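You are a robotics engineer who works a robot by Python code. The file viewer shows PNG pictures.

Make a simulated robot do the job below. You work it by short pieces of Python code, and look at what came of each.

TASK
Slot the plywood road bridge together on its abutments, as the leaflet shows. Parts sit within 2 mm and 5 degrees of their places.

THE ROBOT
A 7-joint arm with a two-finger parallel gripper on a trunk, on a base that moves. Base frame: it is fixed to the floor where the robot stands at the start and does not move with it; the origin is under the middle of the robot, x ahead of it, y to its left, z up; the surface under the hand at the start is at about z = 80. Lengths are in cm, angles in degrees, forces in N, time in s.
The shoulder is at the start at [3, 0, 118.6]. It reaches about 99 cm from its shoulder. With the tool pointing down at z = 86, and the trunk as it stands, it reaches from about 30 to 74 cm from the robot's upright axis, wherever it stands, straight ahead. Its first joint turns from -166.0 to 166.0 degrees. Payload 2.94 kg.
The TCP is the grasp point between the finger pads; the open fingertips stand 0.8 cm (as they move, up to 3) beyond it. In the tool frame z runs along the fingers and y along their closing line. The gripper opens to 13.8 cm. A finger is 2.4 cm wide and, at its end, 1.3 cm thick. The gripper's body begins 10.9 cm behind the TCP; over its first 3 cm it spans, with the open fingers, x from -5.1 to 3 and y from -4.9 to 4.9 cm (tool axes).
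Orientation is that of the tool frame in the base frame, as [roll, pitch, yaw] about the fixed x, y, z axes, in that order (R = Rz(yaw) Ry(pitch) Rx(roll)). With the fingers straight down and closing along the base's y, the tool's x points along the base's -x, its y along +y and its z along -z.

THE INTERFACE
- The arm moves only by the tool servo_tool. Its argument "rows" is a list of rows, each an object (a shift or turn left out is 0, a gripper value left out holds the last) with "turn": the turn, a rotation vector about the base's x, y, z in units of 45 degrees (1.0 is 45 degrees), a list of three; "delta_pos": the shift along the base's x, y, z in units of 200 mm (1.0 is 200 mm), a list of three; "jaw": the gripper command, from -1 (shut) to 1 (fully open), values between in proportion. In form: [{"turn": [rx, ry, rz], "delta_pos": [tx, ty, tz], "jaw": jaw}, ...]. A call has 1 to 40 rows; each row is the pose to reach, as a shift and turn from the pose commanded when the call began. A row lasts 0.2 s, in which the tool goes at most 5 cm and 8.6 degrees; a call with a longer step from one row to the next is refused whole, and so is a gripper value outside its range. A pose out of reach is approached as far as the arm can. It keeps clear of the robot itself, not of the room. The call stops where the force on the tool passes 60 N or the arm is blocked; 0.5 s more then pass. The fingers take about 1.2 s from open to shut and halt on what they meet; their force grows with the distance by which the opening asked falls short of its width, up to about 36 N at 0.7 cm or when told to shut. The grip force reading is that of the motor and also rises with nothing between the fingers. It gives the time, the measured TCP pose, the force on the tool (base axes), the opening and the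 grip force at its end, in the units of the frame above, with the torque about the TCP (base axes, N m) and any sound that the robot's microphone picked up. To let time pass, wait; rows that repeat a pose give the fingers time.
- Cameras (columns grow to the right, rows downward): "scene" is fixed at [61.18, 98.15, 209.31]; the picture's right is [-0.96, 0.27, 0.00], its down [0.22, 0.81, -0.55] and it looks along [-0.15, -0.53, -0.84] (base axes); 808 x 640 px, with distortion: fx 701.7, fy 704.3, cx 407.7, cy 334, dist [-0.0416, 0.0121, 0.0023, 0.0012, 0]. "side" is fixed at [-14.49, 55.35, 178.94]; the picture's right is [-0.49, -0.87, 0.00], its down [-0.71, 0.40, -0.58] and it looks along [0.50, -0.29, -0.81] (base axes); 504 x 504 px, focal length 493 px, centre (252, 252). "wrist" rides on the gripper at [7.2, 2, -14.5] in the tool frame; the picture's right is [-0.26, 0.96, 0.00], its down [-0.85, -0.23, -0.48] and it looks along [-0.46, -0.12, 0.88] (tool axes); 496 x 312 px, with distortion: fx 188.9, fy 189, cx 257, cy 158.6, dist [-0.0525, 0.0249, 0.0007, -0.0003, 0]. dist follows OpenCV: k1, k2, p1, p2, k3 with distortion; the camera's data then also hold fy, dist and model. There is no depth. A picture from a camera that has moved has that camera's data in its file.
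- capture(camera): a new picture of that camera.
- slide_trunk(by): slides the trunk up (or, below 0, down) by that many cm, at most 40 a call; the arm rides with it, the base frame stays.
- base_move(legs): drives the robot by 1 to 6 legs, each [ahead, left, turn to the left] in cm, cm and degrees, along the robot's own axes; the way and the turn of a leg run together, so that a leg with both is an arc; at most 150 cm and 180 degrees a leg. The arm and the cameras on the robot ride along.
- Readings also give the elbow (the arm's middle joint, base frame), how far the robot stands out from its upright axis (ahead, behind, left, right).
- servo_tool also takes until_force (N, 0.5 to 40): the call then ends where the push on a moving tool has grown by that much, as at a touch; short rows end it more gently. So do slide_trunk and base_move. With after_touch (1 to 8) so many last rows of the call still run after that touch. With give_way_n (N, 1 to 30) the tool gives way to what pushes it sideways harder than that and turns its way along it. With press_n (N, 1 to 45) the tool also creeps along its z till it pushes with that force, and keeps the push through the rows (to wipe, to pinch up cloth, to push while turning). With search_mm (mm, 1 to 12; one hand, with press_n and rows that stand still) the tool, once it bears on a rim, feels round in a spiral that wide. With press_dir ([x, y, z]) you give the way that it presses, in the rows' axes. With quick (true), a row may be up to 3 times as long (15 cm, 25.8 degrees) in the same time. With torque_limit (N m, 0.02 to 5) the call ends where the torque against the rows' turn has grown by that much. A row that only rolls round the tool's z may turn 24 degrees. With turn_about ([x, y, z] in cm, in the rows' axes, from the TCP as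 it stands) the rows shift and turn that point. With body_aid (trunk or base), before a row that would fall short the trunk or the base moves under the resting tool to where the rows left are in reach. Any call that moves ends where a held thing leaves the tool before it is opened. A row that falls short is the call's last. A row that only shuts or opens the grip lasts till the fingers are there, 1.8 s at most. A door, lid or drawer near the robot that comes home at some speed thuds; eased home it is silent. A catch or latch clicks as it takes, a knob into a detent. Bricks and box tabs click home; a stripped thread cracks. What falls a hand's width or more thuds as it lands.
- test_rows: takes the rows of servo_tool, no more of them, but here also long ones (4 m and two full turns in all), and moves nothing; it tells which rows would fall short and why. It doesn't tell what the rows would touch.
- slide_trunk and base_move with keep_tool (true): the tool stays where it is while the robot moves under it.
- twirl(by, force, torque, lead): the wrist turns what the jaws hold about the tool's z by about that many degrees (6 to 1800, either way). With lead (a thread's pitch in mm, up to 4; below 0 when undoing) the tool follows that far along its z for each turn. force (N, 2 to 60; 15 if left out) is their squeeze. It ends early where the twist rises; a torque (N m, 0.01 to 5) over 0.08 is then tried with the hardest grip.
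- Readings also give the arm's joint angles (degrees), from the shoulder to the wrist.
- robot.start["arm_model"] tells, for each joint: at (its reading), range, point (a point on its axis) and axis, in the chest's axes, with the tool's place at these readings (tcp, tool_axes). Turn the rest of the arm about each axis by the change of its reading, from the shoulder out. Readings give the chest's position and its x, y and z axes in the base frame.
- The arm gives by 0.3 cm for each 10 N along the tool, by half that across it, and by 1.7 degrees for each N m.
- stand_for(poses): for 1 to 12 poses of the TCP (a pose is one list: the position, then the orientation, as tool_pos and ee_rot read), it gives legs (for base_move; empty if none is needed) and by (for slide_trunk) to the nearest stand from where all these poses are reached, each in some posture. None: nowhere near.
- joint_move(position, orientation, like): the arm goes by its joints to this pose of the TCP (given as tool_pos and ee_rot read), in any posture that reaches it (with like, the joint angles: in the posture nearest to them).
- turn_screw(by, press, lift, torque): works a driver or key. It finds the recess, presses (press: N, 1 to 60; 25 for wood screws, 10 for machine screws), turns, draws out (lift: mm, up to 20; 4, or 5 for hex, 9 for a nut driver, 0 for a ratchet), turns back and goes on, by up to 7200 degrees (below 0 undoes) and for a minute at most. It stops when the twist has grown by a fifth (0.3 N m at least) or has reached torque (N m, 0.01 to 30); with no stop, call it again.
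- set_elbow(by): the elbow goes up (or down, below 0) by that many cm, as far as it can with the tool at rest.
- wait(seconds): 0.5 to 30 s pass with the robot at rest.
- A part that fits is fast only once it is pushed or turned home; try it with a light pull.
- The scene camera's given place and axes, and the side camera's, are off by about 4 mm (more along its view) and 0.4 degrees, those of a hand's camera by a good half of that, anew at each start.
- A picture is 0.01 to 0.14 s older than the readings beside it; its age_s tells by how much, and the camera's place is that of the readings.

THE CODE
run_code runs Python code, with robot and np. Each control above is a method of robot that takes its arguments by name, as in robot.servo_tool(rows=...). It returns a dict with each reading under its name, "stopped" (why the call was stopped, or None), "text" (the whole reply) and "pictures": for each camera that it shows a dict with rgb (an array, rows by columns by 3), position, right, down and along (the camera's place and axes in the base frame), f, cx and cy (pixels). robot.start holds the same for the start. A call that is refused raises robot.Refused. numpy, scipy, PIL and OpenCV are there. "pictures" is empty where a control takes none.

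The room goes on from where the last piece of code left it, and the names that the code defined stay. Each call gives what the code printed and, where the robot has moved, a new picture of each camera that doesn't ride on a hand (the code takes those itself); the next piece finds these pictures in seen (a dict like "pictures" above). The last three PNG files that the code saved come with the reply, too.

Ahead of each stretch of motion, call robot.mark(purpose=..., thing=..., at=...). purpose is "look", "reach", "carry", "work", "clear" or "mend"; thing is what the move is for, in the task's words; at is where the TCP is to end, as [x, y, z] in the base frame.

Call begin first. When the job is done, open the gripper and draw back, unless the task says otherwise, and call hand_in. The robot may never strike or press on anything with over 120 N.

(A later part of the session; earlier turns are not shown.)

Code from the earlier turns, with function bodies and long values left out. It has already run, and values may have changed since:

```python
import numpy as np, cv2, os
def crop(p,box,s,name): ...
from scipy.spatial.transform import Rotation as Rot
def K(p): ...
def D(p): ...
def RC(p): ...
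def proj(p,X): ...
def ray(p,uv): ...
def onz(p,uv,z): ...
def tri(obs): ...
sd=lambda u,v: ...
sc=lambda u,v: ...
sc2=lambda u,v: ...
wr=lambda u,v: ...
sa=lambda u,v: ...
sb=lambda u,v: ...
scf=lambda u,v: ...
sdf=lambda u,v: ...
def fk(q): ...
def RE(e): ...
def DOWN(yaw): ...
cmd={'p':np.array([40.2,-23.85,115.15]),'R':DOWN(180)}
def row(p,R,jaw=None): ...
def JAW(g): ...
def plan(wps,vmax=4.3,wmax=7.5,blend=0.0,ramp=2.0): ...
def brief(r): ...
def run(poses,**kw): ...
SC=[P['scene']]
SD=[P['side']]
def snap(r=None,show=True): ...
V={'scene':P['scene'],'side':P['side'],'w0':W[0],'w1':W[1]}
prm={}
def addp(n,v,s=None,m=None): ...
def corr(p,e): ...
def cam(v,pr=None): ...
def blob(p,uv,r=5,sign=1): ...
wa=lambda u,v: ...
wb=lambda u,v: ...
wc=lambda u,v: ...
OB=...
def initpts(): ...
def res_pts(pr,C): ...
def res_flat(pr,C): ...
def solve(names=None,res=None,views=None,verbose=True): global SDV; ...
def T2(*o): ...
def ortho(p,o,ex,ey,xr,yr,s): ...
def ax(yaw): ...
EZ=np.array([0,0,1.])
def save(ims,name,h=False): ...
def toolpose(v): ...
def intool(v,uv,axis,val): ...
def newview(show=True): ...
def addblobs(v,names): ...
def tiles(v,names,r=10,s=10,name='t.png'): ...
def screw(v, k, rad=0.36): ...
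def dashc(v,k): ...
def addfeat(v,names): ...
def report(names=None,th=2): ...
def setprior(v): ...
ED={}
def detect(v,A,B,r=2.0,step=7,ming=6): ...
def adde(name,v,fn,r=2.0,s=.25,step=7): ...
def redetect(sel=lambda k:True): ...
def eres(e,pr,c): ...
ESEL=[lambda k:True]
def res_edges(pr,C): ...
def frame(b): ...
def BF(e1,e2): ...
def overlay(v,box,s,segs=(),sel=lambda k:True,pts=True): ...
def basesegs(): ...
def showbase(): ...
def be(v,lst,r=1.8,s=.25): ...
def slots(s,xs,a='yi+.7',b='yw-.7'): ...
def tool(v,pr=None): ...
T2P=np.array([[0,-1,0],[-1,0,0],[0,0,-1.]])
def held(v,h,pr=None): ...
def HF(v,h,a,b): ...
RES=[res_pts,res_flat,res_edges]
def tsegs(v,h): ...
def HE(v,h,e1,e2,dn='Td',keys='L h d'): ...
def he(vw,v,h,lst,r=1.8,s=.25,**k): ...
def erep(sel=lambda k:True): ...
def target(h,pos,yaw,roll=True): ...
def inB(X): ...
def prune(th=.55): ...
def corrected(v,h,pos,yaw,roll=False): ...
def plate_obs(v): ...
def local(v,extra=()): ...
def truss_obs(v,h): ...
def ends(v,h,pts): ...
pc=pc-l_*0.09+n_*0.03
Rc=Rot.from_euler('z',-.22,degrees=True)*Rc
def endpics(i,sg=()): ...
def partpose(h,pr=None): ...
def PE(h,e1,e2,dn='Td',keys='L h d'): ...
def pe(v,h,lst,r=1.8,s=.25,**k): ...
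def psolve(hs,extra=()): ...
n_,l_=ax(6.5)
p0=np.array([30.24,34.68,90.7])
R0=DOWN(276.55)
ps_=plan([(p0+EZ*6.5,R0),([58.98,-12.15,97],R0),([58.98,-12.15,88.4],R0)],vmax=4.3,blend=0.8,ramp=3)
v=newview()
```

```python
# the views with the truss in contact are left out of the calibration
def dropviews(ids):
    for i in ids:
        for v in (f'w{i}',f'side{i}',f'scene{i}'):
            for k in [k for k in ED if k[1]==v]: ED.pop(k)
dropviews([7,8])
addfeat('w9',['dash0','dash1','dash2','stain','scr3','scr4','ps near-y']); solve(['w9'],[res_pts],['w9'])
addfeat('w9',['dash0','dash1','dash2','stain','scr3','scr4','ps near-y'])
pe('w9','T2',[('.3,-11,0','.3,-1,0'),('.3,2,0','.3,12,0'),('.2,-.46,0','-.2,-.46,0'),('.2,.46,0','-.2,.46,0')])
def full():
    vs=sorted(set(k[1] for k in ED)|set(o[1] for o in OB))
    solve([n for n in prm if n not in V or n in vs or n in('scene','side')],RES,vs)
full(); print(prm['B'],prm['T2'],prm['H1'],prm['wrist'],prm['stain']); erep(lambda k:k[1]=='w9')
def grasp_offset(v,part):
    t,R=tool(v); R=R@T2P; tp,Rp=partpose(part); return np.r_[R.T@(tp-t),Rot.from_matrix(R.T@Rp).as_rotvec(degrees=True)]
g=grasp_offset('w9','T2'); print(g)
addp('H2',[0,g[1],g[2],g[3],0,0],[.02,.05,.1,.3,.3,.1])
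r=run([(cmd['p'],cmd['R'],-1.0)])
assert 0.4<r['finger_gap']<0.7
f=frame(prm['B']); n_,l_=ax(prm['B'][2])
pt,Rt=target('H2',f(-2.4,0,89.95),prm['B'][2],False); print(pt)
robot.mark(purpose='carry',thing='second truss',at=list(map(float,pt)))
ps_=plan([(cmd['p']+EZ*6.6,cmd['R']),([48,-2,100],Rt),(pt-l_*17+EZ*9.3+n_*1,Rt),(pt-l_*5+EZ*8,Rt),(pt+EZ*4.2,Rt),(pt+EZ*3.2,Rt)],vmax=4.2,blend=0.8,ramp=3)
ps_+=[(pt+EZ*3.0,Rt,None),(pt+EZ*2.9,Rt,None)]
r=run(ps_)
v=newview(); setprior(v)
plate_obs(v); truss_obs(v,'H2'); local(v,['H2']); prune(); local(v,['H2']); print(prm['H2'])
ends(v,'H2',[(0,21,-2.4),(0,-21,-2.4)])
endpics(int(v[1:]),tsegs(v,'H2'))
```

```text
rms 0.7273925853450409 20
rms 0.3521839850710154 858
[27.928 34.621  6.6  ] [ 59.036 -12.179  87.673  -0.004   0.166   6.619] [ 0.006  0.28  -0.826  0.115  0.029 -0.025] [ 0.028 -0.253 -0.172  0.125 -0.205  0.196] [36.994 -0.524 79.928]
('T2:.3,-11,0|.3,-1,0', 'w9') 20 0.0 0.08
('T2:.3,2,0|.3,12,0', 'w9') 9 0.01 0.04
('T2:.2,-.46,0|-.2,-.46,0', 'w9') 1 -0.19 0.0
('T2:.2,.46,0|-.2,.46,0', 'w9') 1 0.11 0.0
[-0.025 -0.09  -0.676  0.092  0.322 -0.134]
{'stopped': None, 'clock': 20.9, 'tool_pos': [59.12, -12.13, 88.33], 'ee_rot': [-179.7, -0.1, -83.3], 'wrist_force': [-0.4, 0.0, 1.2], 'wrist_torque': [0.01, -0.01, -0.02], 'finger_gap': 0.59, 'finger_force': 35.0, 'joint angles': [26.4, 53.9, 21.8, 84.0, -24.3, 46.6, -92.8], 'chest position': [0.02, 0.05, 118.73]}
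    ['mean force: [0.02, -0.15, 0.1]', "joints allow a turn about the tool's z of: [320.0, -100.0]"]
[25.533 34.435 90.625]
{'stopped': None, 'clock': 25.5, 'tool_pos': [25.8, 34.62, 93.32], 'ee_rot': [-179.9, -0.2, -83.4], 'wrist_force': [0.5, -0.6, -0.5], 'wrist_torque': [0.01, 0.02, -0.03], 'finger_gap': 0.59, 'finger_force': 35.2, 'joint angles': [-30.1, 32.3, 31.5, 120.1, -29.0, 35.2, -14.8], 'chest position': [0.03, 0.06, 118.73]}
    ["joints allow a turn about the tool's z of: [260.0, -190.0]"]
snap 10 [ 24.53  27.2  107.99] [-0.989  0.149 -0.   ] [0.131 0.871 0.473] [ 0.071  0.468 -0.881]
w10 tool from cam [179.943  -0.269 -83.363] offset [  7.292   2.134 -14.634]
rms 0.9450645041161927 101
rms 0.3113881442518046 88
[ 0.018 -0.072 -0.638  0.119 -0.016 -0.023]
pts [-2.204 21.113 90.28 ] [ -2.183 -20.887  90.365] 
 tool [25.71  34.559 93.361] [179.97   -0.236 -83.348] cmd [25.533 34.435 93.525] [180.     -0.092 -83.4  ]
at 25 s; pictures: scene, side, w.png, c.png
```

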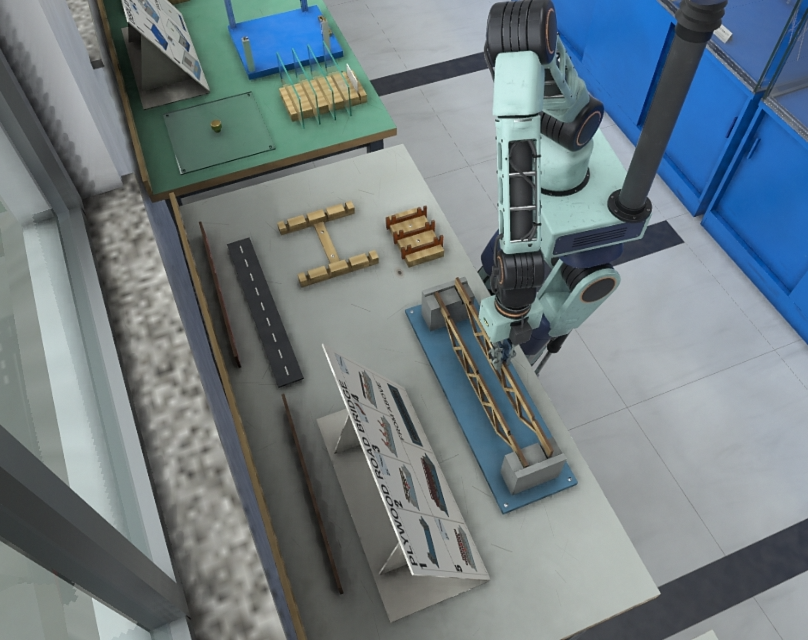

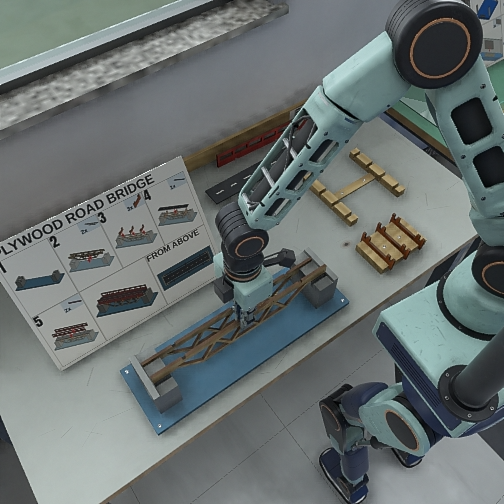

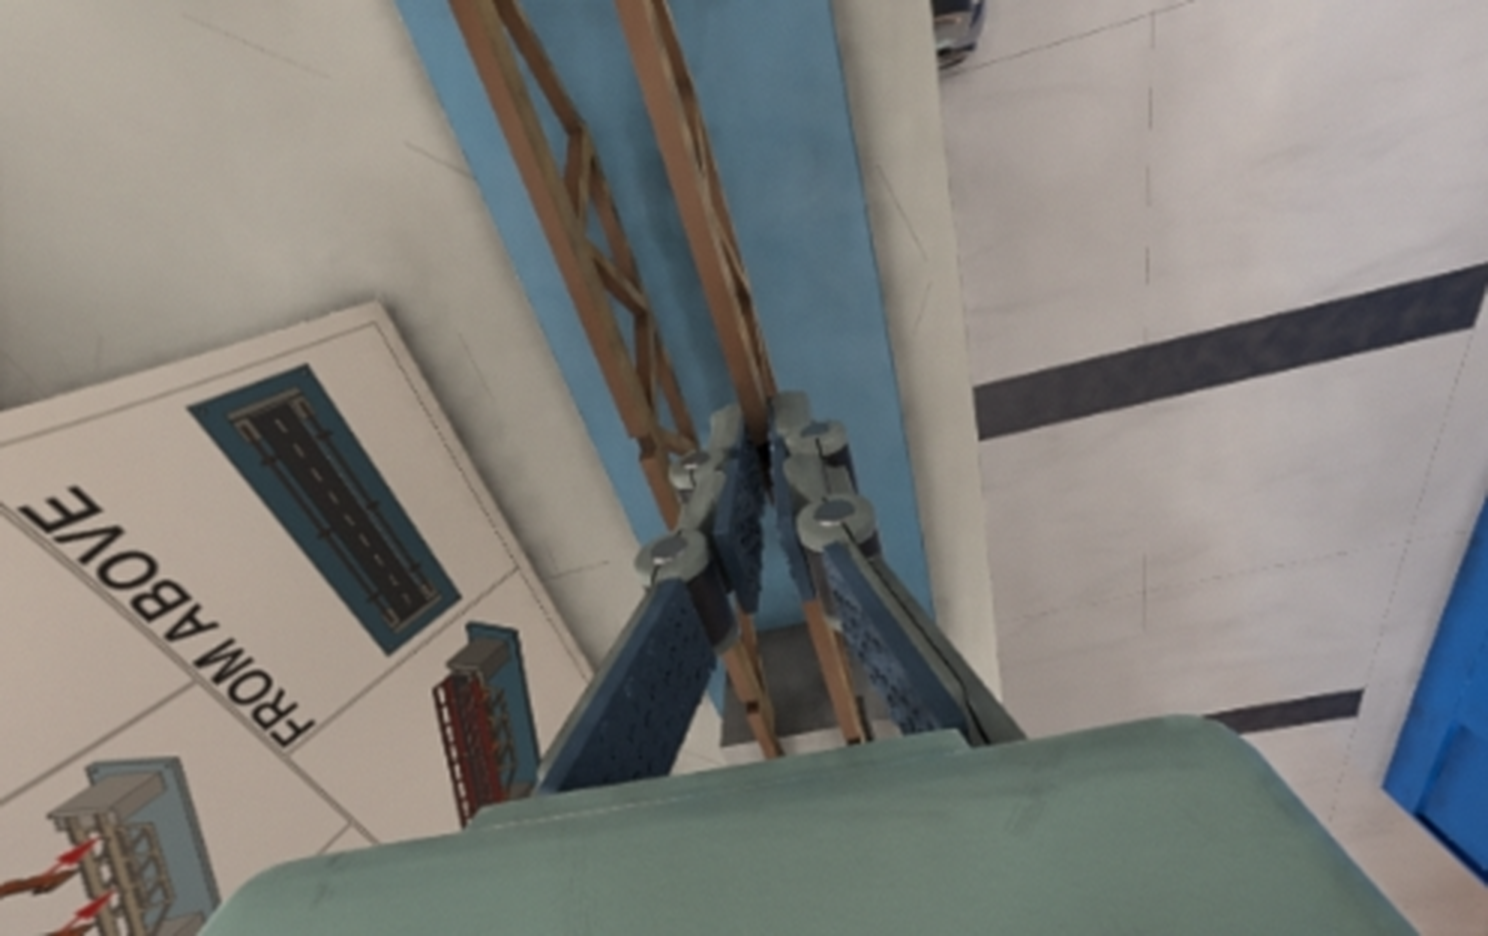

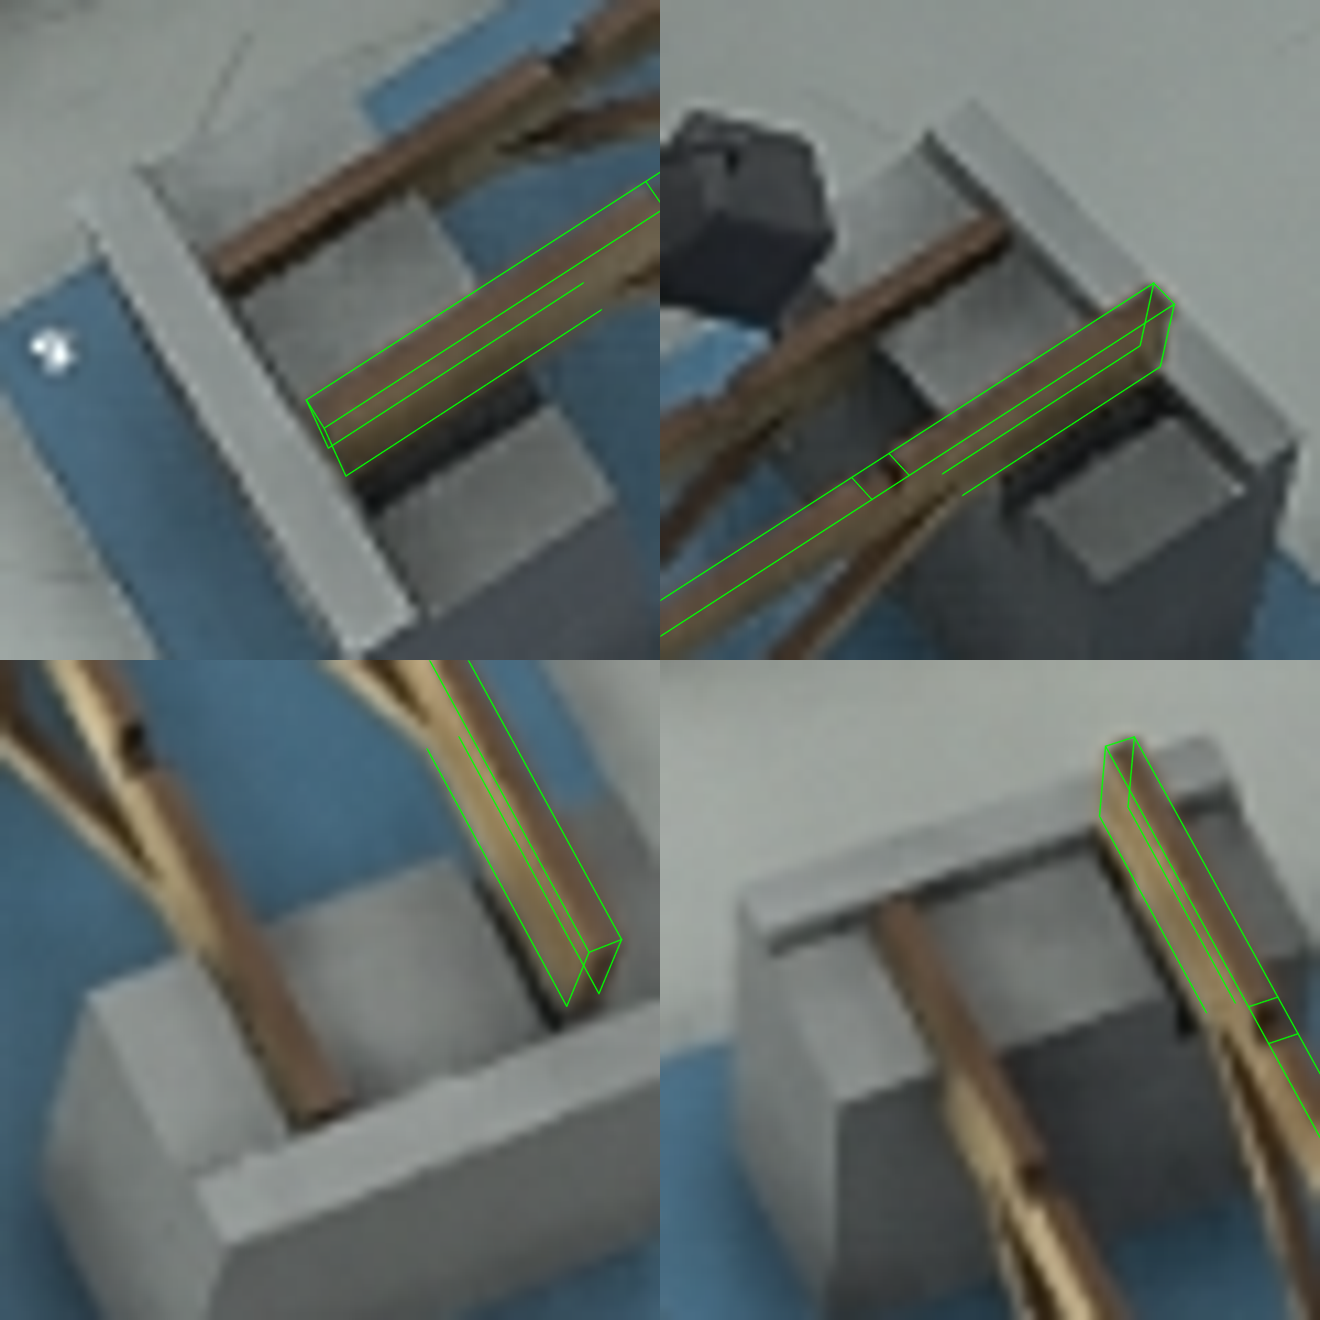

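```python
f=frame(prm['B'])
addp('P1',[*f(2.4,0,89.85),0,0,prm['B'][2]],[.3,.3,.3,.05,.5,.1])
pe('w10','P1',[('.3,-11,0','.3,-1,0'),('.3,1,0','.3,3,0'),('.3,15,0','.3,17,0'),('.2,-.46,0','-.2,-.46,0'),('.2,.46,0','-.2,.46,0'),('.2,13.54,0','-.2,13.54,0'),('.2,14.46,0','-.2,14.46,0')],1.3)
V['side9']=SD[9];V['scene9']=SC[9]
pe('side9','P1',[('.3,1,0','.3,13,0'),('.3,-1,0','.3,-13,0')])
pe('scene9','P1',[('-.3,1,0','-.3,13,0'),('-.3,-1,0','-.3,-12,0')])
be('w10',[('4.8,yi,az','3.6,yi,az'),('1.5,yi,az','-.8,yi,az')])
psolve(['P1']); print(inB(prm['P1'][:3]),prm['P1']); erep(lambda k:k[0][:2]=='P1')
prune(); full(); print(prm['B'],prm['Bd'],inB(prm['P1'][:3]),prm['H2'])
ends('w10','H2',[(0,21,-2.4),(0,-21,-2.4)])
```

```text
rms 0.2214804373295947 54
[ 2.364  0.008 89.842] [30.275 34.9   89.842 -0.001  0.     6.568]
('P1:.3,-11,0|.3,-1,0', 'w10') 17 0.0 0.03
('P1:.3,1,0|.3,3,0', 'w10') 2 0.01 0.02
('P1:.3,15,0|.3,17,0', 'w10') 1 -0.19 0.0
('P1:.2,-.46,0|-.2,-.46,0', 'w10') 1 -0.07 0.0
('P1:.2,.46,0|-.2,.46,0', 'w10') 1 0.04 0.0
('P1:.2,13.54,0|-.2,13.54,0', 'w10') 1 -0.17 0.0
('P1:.2,14.46,0|-.2,14.46,0', 'w10') 1 0.25 0.0
('P1:.3,1,0|.3,13,0', 'side9') 8 0.04 0.03
('P1:.3,-1,0|.3,-13,0', 'side9') 8 0.01 0.03
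('P1:-.3,1,0|-.3,13,0', 'scene9') 7 0.01 0.05
('P1:-.3,-1,0|-.3,-12,0', 'scene9') 1 -0.05 0.0
rms 0.34134596507881676 1003
[27.93  34.6    6.601] [ 8.034 25.035 80.967  5.018 17.461 21.273 22.539 89.097 89.702  2.401  0.453] [ 2.363  0.037 89.827] [ 0.011 -0.08  -0.663  0.1   -0.01  -0.024]
pts [-2.203 21.135 90.259] [ -2.184 -20.865  90.352] 
 tool [25.715 34.568 93.369] [179.982  -0.227 -83.349] cmd [25.533 34.435 93.525] [180.     -0.092 -83.4  ]
at 25 s; pictures: none, as the robot has not moved
```

```python
n_,l_=ax(prm['B'][2])
pc=cmd['p']-n_*.19-l_*.11; pc[2]=90.55; Rc=Rot.from_rotvec(n_*.08,degrees=True)*cmd['R']
def fixcmd(r,pc):
    if r['stopped']: cmd['p']=np.r_[pc[:2],r['tool_pos'][2]]
r=run([(pc+EZ*z,Rc,None) for z in [2.75,2.45,2.15,1.85,1.5,1.1,.7,.35,0,-.3,-.6]],until_force=10)
fixcmd(r,pc)
v=newview(); setprior(v)
plate_obs(v); truss_obs(v,'H2'); local(v); prune(); local(v)
ends(v,'H2',[(0,21,-2.4),(0,-21,-2.4)])
endpics(int(v[1:]))
```

```text
{'stopped': "stopped in row 11: the force on the tool changed by as much as was asked; the commanded pose now lies on the row's line, as far along as the tool got", 'clock': 28.3, 'tool_pos': [25.5, 34.4, 90.56], 'ee_rot': [-179.9, 0.0, -83.4], 'wrist_force': [1.2, 0.1, 1.4], 'wrist_torque': [0.11, -0.03, -0.04], 'finger_gap': 0.59, 'finger_force': 35.3, 'joint angles': [-32.7, 35.4, 28.3, 120.9, -32.1, 31.0, -12.1], 'chest position': [0.02, 0.05, 118.72]}
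    ["joints allow a turn about the tool's z of: [260.0, -190.0]", "stopped in row 11: the force on the tool changed by as much as was asked; the commanded pose now lies on the row's line, as far along as the tool got"]
snap 11 [ 24.43  26.86 105.05] [-0.989  0.15   0.   ] [0.132 0.869 0.477] [ 0.071  0.472 -0.879]
w11 tool from cam [179.975  -0.029 -83.413] offset [  7.375   1.934 -14.485]
rms 0.7239002985171891 90
rms 0.3471295142155718 83
pts [-2.453 20.88  87.49 ] [ -2.438 -21.12   87.442] 
 tool [25.493 34.275 90.53 ] [-179.985   -0.034  -83.356] cmd [25.357 34.304 90.56 ] [180.     -0.012 -83.4  ]
at 28 s; pictures: scene, side, w.png, c.png
```

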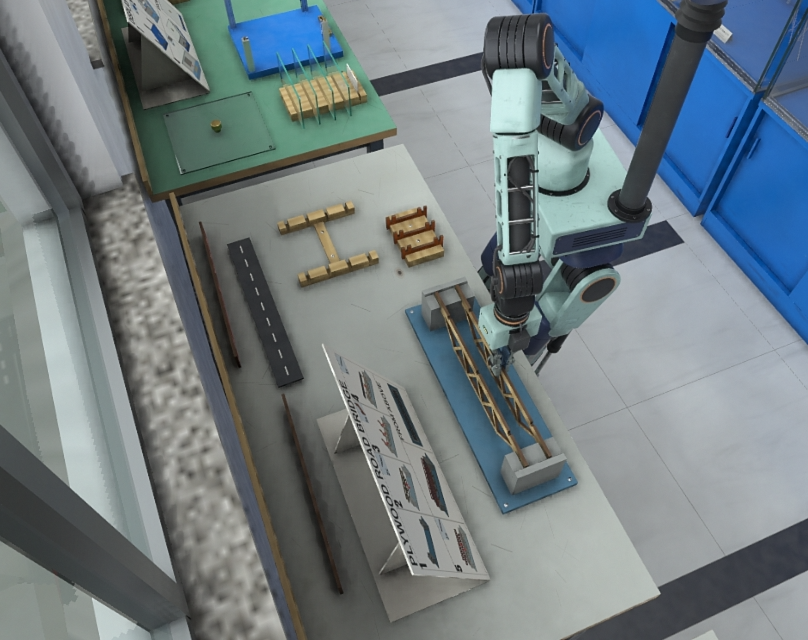

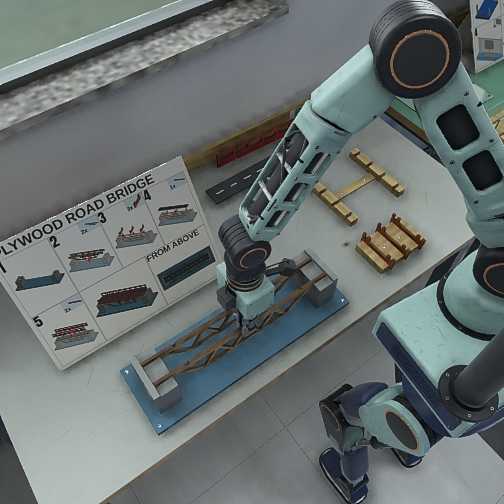

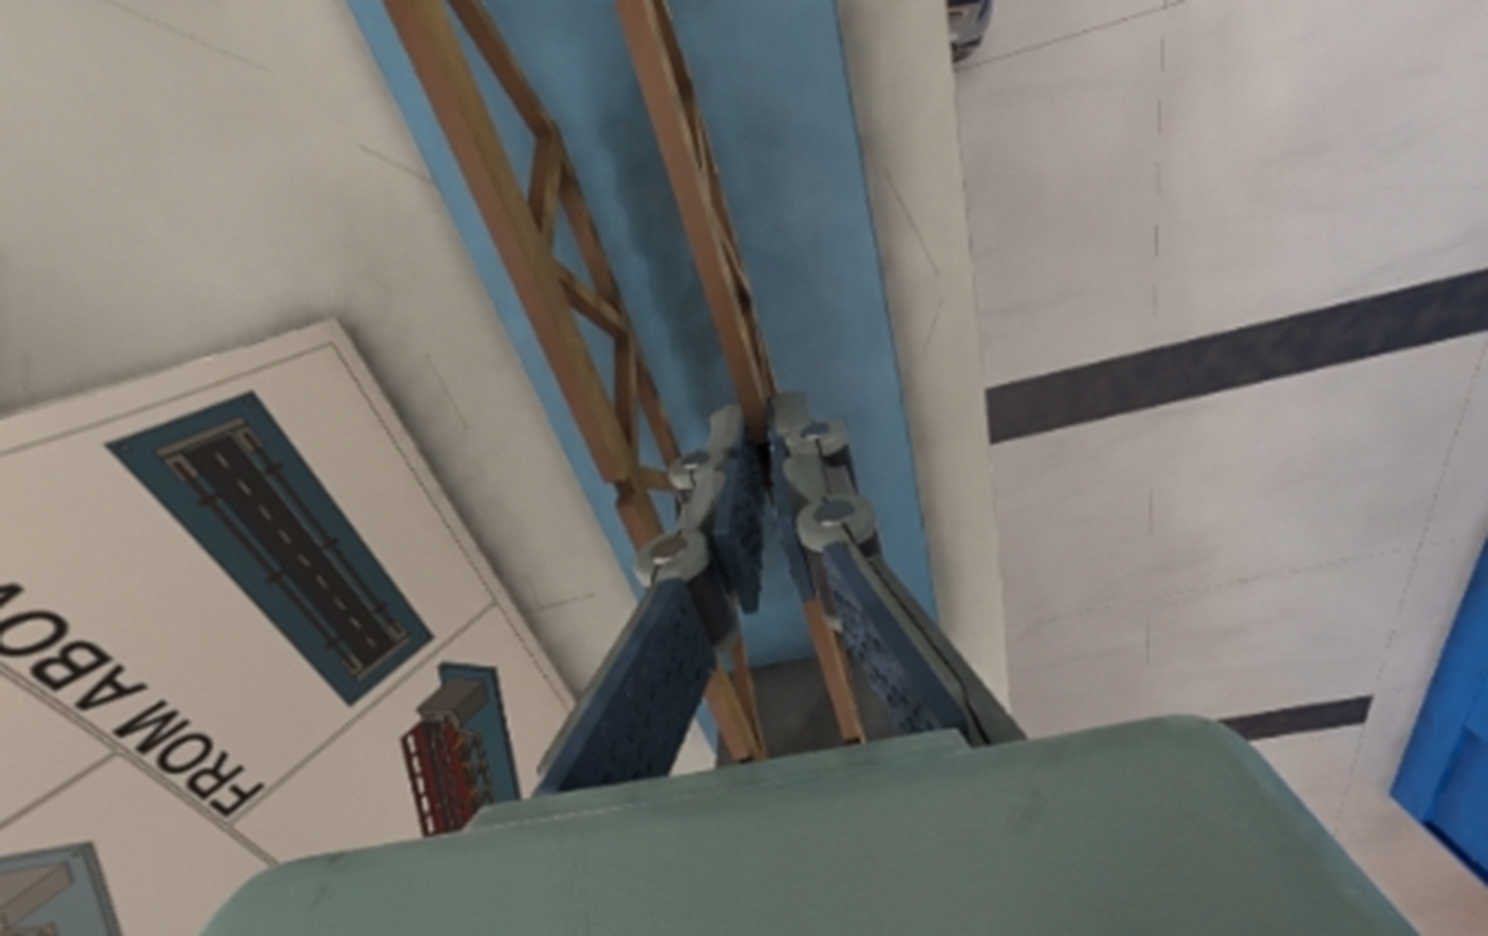

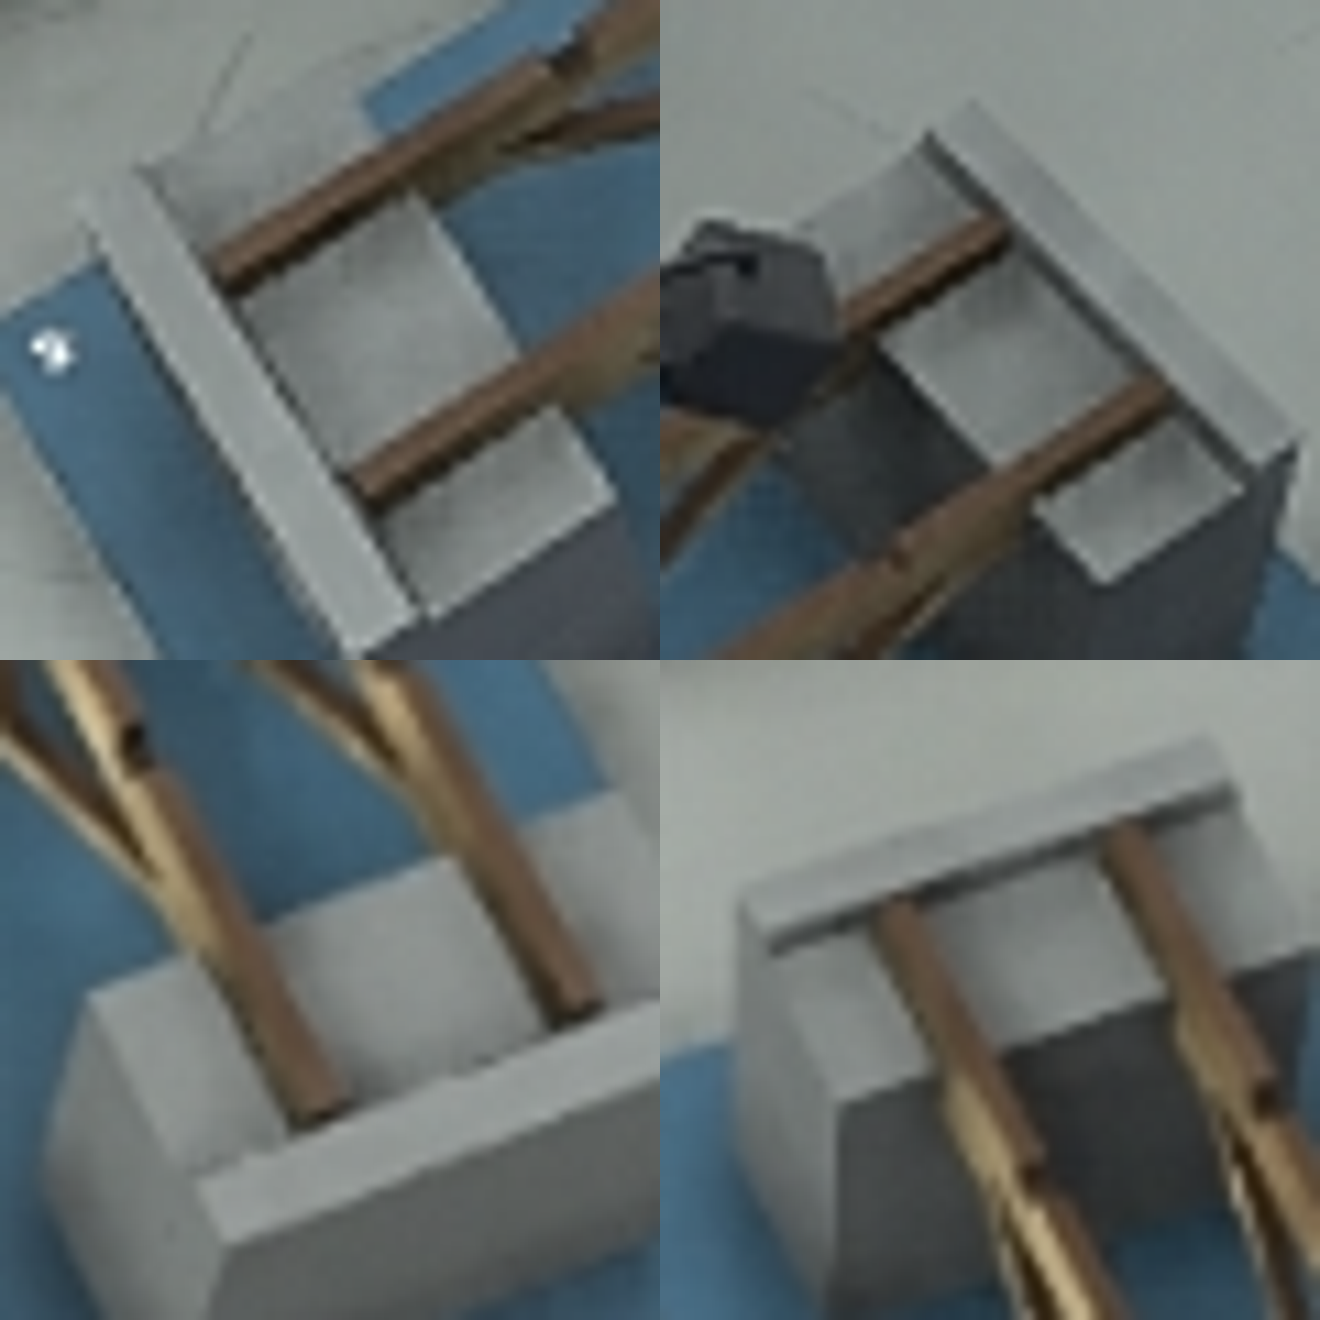

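```python
pe('w11','P1',[('.3,-11,0','.3,-1,0'),('.2,-.46,0','-.2,-.46,0'),('.2,.46,0','-.2,.46,0')],1.5)
for k in [k for k in ED if k[1]=='side11' and 'L,' in k[0]]: ED.pop(k)
local('w11'); ends('w11','H2',[(0,21,-2.4),(0,-21,-2.4)]); erep(lambda k:k[1]=='w11')
f=frame(prm['B'])
im=[ortho(cam('w11'),f(0,0,89.85),n_,l_,(-4,4),yr,150) for yr in [(12,15),(-2,2)]]
im=[np.clip(255*(i/255.)**.6,0,255).astype('u1') for i in im]
save(im,'a.png')
print('b3 far',*T2(('w1',wb(338,756)),('side',sd(1046,886)[1]),('scene',sc(1088,468)[1]),('w2',np.array([1250,558])/3)))
print('b3 near',*T2(('w1',wb(750,660)),('side',sd(1222,1055)[1]),('scene',sc(1284,406)[1])))
print('b1 far',*T2(('w1',wb(337,347)),('side',sd(1224,772)[1]),('scene',sc(1012,315)[1]),('w2',np.array([1293,322])/3)))
print('b1 near',*T2(('w1',wb(828,213)),('side',sd(1403,928)[1]),('scene',sc(1202,259)[1])))
print(prm['scr1'],prm['scr2'])
c3=prm['scr1']+l_*2.5; c3[2]=0
save([ortho(cam(v),c3+l_*(.3 if v[0]=='s' else -.3),n_,EZ,(-6.5,6.5),(80,86.5),60) for v in ['scene','side','w1']],'b.png')
c1=prm['scr2']-l_*2.5; c1[2]=0
save([ortho(cam(v),c-l_*.3,n_,EZ,(-6.5,6.5),(80,86.5),70) for v,c in [('w2',c3),('w9',c3),('w0',c1)]],'c.png')
```

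```text
rms 0.3302821972578971 103
pts [-2.456 20.932 87.504] [ -2.436 -21.068  87.441] 
 tool [25.487 34.326 90.536] [-179.984   -0.013  -83.347] cmd [25.357 34.304 90.56 ] [180.     -0.012 -83.4  ]
('B:pw,-10,pz|pw,2,pz', 'w11') 14 0.08 0.09
('B:-pw,-9,pz|-pw,23,pz', 'w11') 20 -0.0 0.15
('B:-aw,yi,82|-aw,yi,88', 'w11') 1 -0.37 0.0
('H2:.3,-11,0|.3,-2.5,0', 'w11') 18 0.11 0.07
('H2:.3,6,0|.3,12.5,0', 'w11') 6 0.01 0.08
('P1:.3,-11,0|.3,-1,0', 'w11') 19 -0.0 0.04
('P1:.2,-.46,0|-.2,-.46,0', 'w11') 1 -0.04 0.0
('P1:.2,.46,0|-.2,.46,0', 'w11') 1 0.2 0.0
b3 far [35.362 -3.845 84.389] [-0.4  0.2  0.2  0.3 -0.  -0.3 -0.2  0.2]
b3 near [25.524 -4.931 84.336] [-0.2  0.   0.2 -0.2  0.2  0.2]
b1 far [ 36.519 -13.822  84.49 ] [-0.   0.1  0.1  0.2 -0.3 -0.1 -0.1  0.4]
b1 near [ 26.726 -14.978  84.41 ] [-0.2  0.2  0.   0.2 -0.1 -0.2]
[30.718 -6.923 82.114] [ 31.306 -11.881  82.124]
at 28 s; pictures: a.png, b.png, c.png
```

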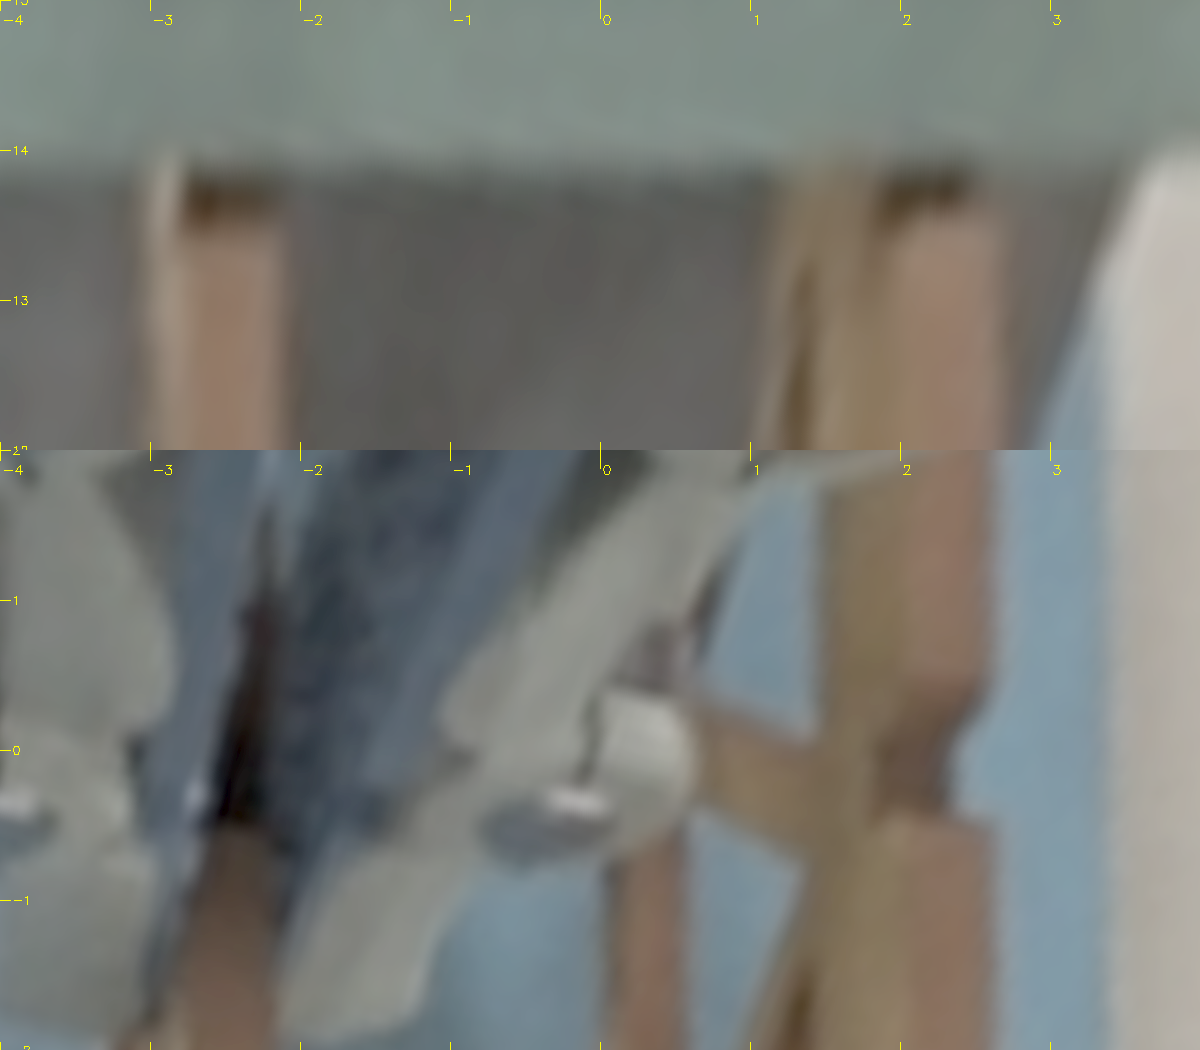

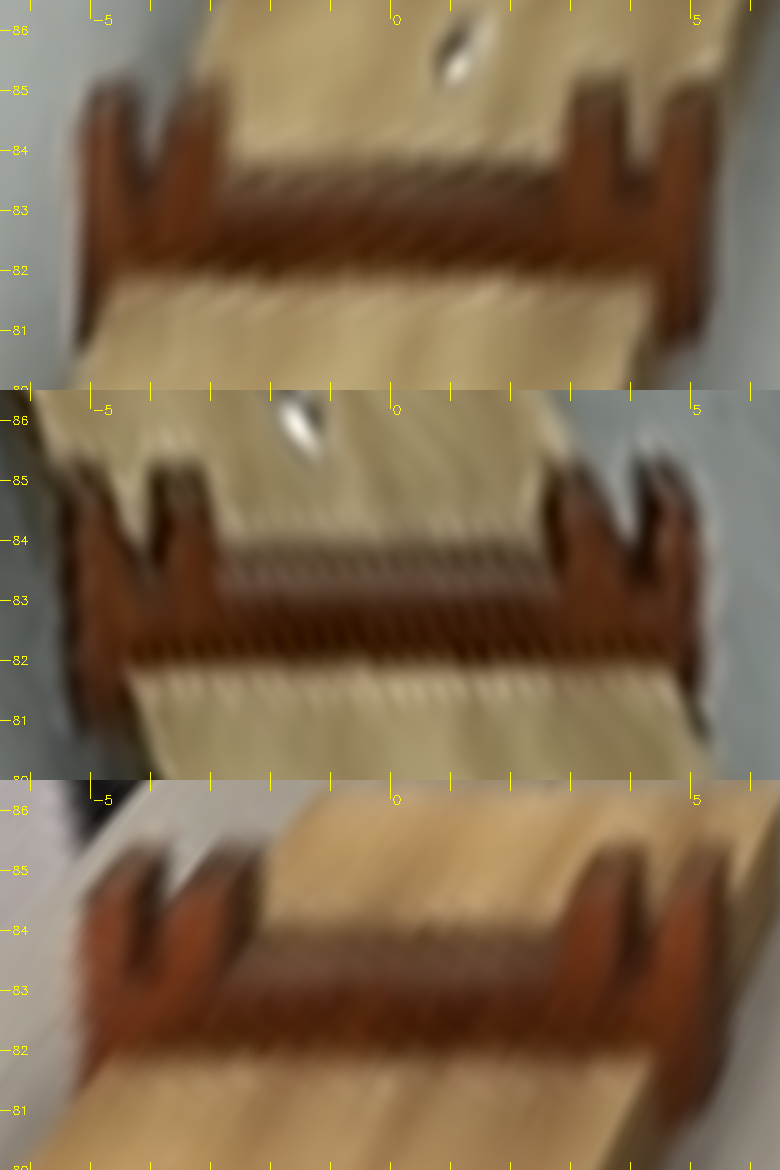

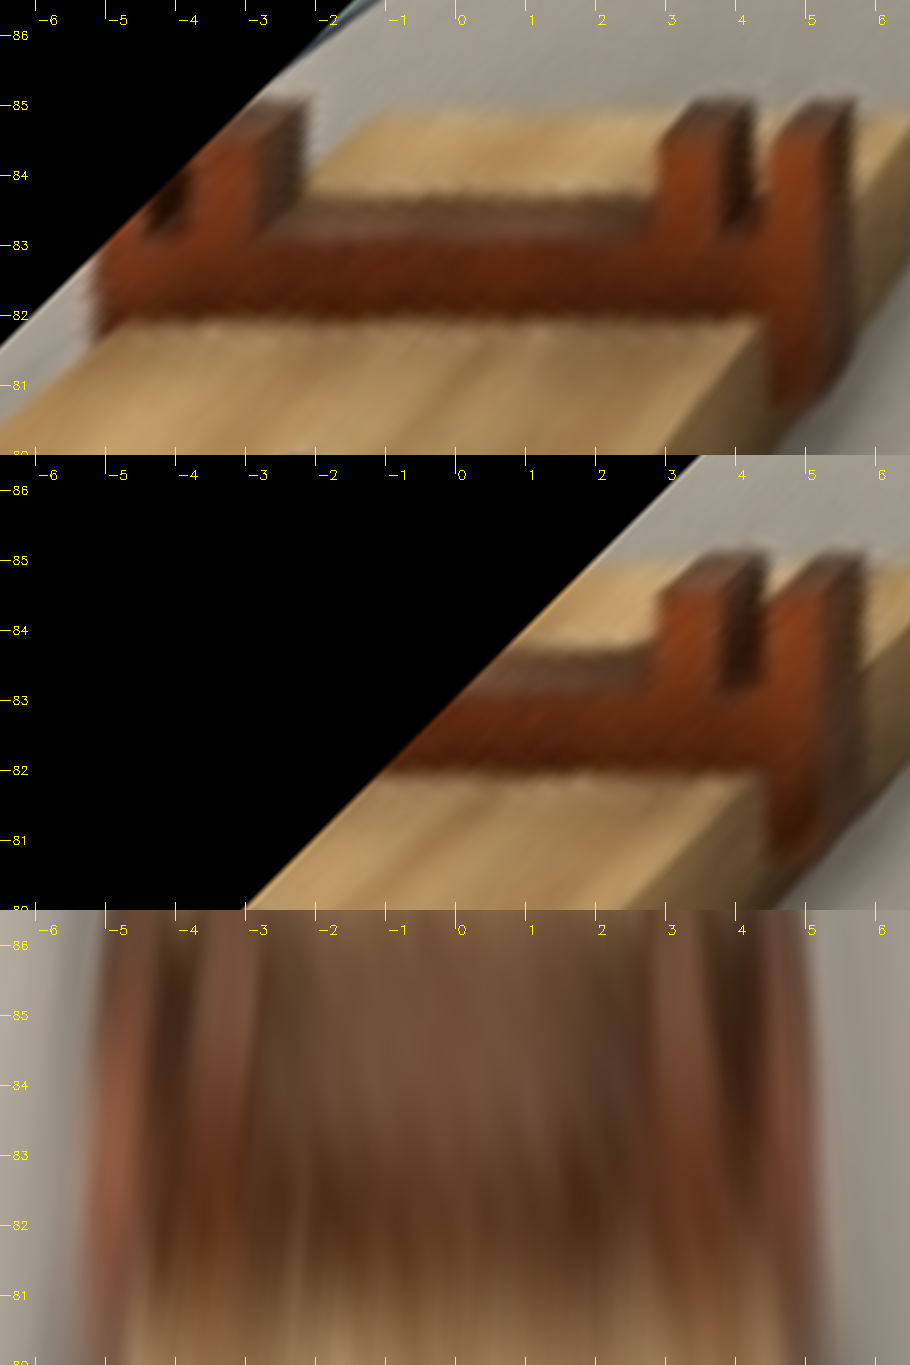

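```python
dropviews([11])
robot.mark(purpose='clear',thing='second truss',at=[25.4,34.3,96])
r=run([(cmd['p'],cmd['R'],JAW(3.0))])
RB=DOWN(186.6); b3=np.array([30.40,-4.39,85.15])
robot.mark(purpose='reach',thing='first cross beam',at=list(map(float,b3)))
ps_=plan([(cmd['p']+EZ*6,cmd['R']),([32.5,9,96],DOWN(216)),(b3+EZ*6.5,RB),(b3+EZ*1.2,RB)],vmax=4.3,blend=0.8,ramp=3)
t=robot.test_rows(rows=[row(*p) for p in ps_]); print(t['text'],len(ps_))
assert 'every row' in t['text']
r=run(ps_)
v=newview(); setprior(v)
```

```text
{'stopped': None, 'clock': 29.4, 'tool_pos': [25.35, 34.29, 90.55], 'ee_rot': [-179.9, 0.0, -83.4], 'wrist_force': [0.1, 0.5, 0.9], 'wrist_torque': [0.03, 0.01, 0.01], 'finger_gap': 3.01, 'finger_force': 0.1, 'joint angles': [-32.7, 35.4, 28.3, 121.0, -32.1, 30.9, -12.0], 'chest position': [0.02, 0.05, 118.73]}
    ['mean force: [0.86, 0.08, 0.33]', "joints allow a turn about the tool's z of: [260.0, -190.0]"]
every row is in reach 18
{'stopped': None, 'clock': 33.3, 'tool_pos': [30.51, -4.31, 86.16], 'ee_rot': [-179.8, -0.2, -173.2], 'wrist_force': [0.2, -0.2, -0.5], 'wrist_torque': [0.0, -0.01, 0.0], 'finger_gap': 3.01, 'finger_force': 0.0, 'joint angles': [10.5, 30.5, 1.7, 144.1, -9.8, 5.7, -6.0], 'chest position': [0.03, 0.06, 118.73]}
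    ["joints allow a turn about the tool's z of: [260.0, -230.0]"]
snap 12 [ 23.12  -3.2  100.86] [ 0.147  0.989 -0.002] [ 0.872 -0.129  0.472] [ 0.467 -0.071 -0.881]
w12 tool from cam [-179.974   -0.347 -173.271] offset [  7.298   1.962 -14.657]
at 33 s; pictures: scene, side, w.png
```

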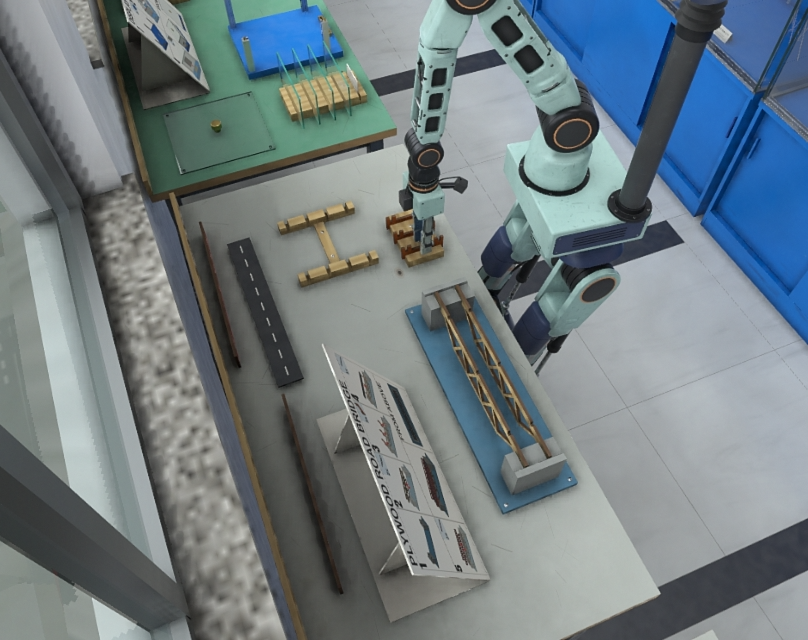

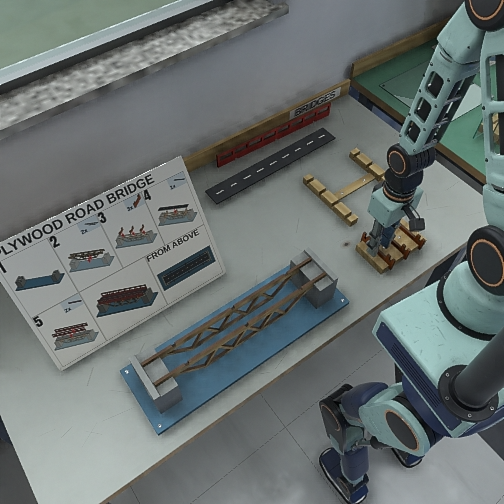

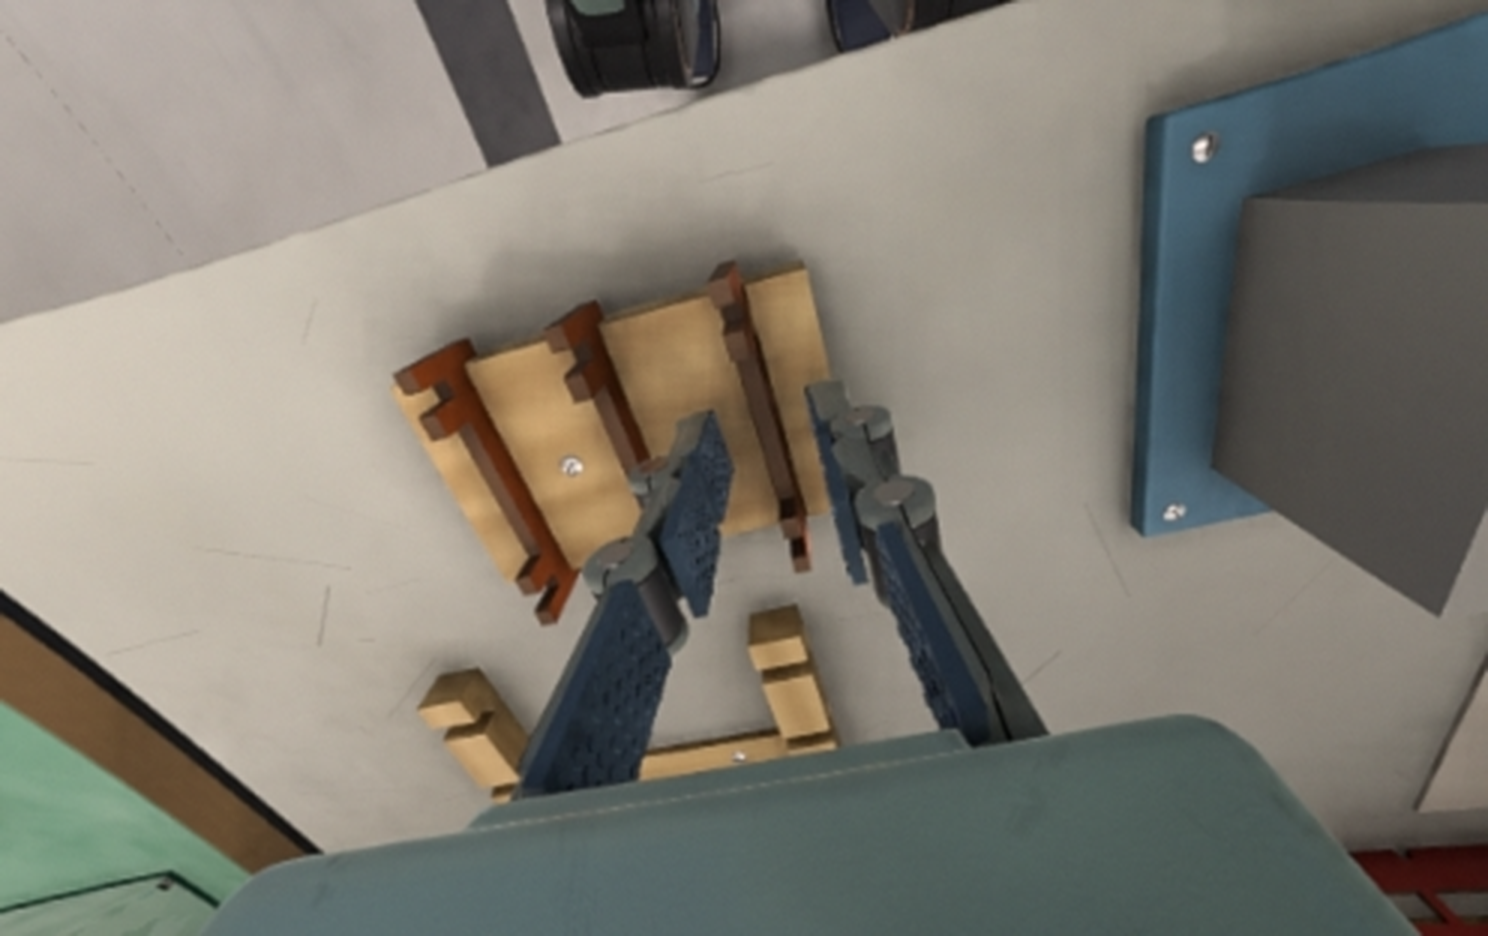

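```python
addfeat('w12',['scr2','scr3','ps far-y','ps near-y'])
be('w12',[('-aw,-yo,82','-aw,-yo,87'),('aw,-yo,84','aw,-yo,89'),('4.5,-yo,wz','2,-yo,wz'),('pw,-24.5,pz','pw,-20,pz'),('-pw,-24.5,pz','-pw,-17,pz')])
CK=dict(dn='Cd',keys='L a b c h')
addp('Cd',[5.25,2.9,3.7,4.5,1.4],[.2,.2,.2,.2,.2])
for i,c in enumerate([(30.44,-4.39),(31.03,-9.39),(31.62,-14.4)]):
    h=f'C{i+1}'; addp(h,[*c,83.1,0,0,-83.4],[1,1,.5,.1,1,1])
    yr=(-2,2.2) if i!=1 else (-2,-.2)
    pe('w12',h,[(f'.3,{yr[0]},0',f'.3,{yr[1]},0'),('.3,-L+.1,h','.3,-c-.1,h'),('.3,-b+.1,h','.3,-a-.1,h'),('.2,-a,h','-.2,-a,h')]+([('.2,L,h','-.2,L,h'),('.3,L-.1,h','.3,c+.1,h')] if i!=1 else []),1.5,**CK)
    pe('w1',h,[('-.3,-2,0','-.3,2.3,0'),('.2,-L,h','-.2,-L,h'),('-.3,-L+.1,h','-.3,-c-.1,h'),('-.3,L-.1,h','-.3,c+.1,h')],1.5,**CK)
    pe('w2',h,[('-.3,0,0','-.3,2.3,0'),('-.3,L-.1,h','-.3,c+.1,h'),('-.3,L,-1','-.3,L,1')],1.5,**CK)
    pe('scene',h,[('.3,-2,0','.3,2.3,0')],1.3,**CK)
    pe('side',h,[('.3,-2,0','.3,2.3,0')],1.3,**CK)
full(); prune(); full()
for k in ['B','Bd','wrist','stain','C1','C2','C3','Cd']: print(k,prm[k],SDV[k])
print(grasp_offset('w12','C1'),tool('w12')[0],cmd['p'])
def csegs(t,R):
    L,a,b,c,h=prm['Cd']; pts=[(-L,-2.4),(-L,h),(-c,h),(-c,0),(-b,0),(-b,h),(-a,h),(-a,0),(a,0),(a,h),(b,h),(b,0),(c,0),(c,h),(L,h),(L,-2.4)]
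    S=[]
    for i in range(len(pts)):
        p,q=pts[i],pts[(i+1)%len(pts)]
        if p[1]==q[1]: S+=[((x,*p),(x,*q)) for x in (.3,-.3)]
        if p[1]==h: S.append(((.3,*p),(-.3,*p)))
    return [(t+R@np.array(A),t+R@np.array(B)) for A,B in S]
sg=sum([csegs(*partpose(h)) for h in ['C1','C2','C3']],[])
save([overlay('w12',(120,75,300,220),8,sg)],'a.png')
def intool2(v,uv,axis,val):
    p=cam(v); t,R=tool(v); o=R.T@(p['position']-t); d=R.T@ray(p,uv); return o+d*(val-o[axis])/d[axis]
print('tip',intool2('w1',wc(432,240),1,-1.5),intool2('w1',wc(492,410),1,-1.5))
```

```text
rms 0.4132862439386364 1155
rms 0.37698714830394126 1141
B [27.928 34.594  6.614] [0.027 0.038 0.044]
Bd [ 8.008 25.017 81.005  5.009 17.449 21.261 22.517 89.11  89.705  2.397  0.453] [0.017 0.026 0.096 0.008 0.018 0.024 0.022 0.09  0.091 0.03  0.028]
wrist [ 0.02  -0.256 -0.135  0.092 -0.223  0.177] [0.022 0.053 0.079 0.052 0.046 0.039]
stain [36.999 -0.526 79.94 ] [0.029 0.035 0.092]
C1 [ 30.454  -4.45   83.136   0.007  -1.268 -83.381] [0.033 0.03  0.09  0.095 0.588 0.164]
C2 [ 31.025  -9.392  83.124  -0.004  -0.062 -83.385] [0.037 0.031 0.091 0.097 0.619 0.211]
C3 [ 31.591 -14.357  83.14    0.008   0.324 -83.343] [0.037 0.032 0.091 0.093 0.561 0.154]
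Cd [5.2   2.867 3.699 4.501 1.376] [0.02  0.029 0.2   0.2   0.02 ]
[ 0.1    0.023 -3.068  0.32  -1.21  -0.085] [30.436 -4.348 86.204] [30.4  -4.39 86.35]
tip [ 1.178 -1.5    2.745] [-1.068 -1.5    2.894]
at 33 s; pictures: a.png
```

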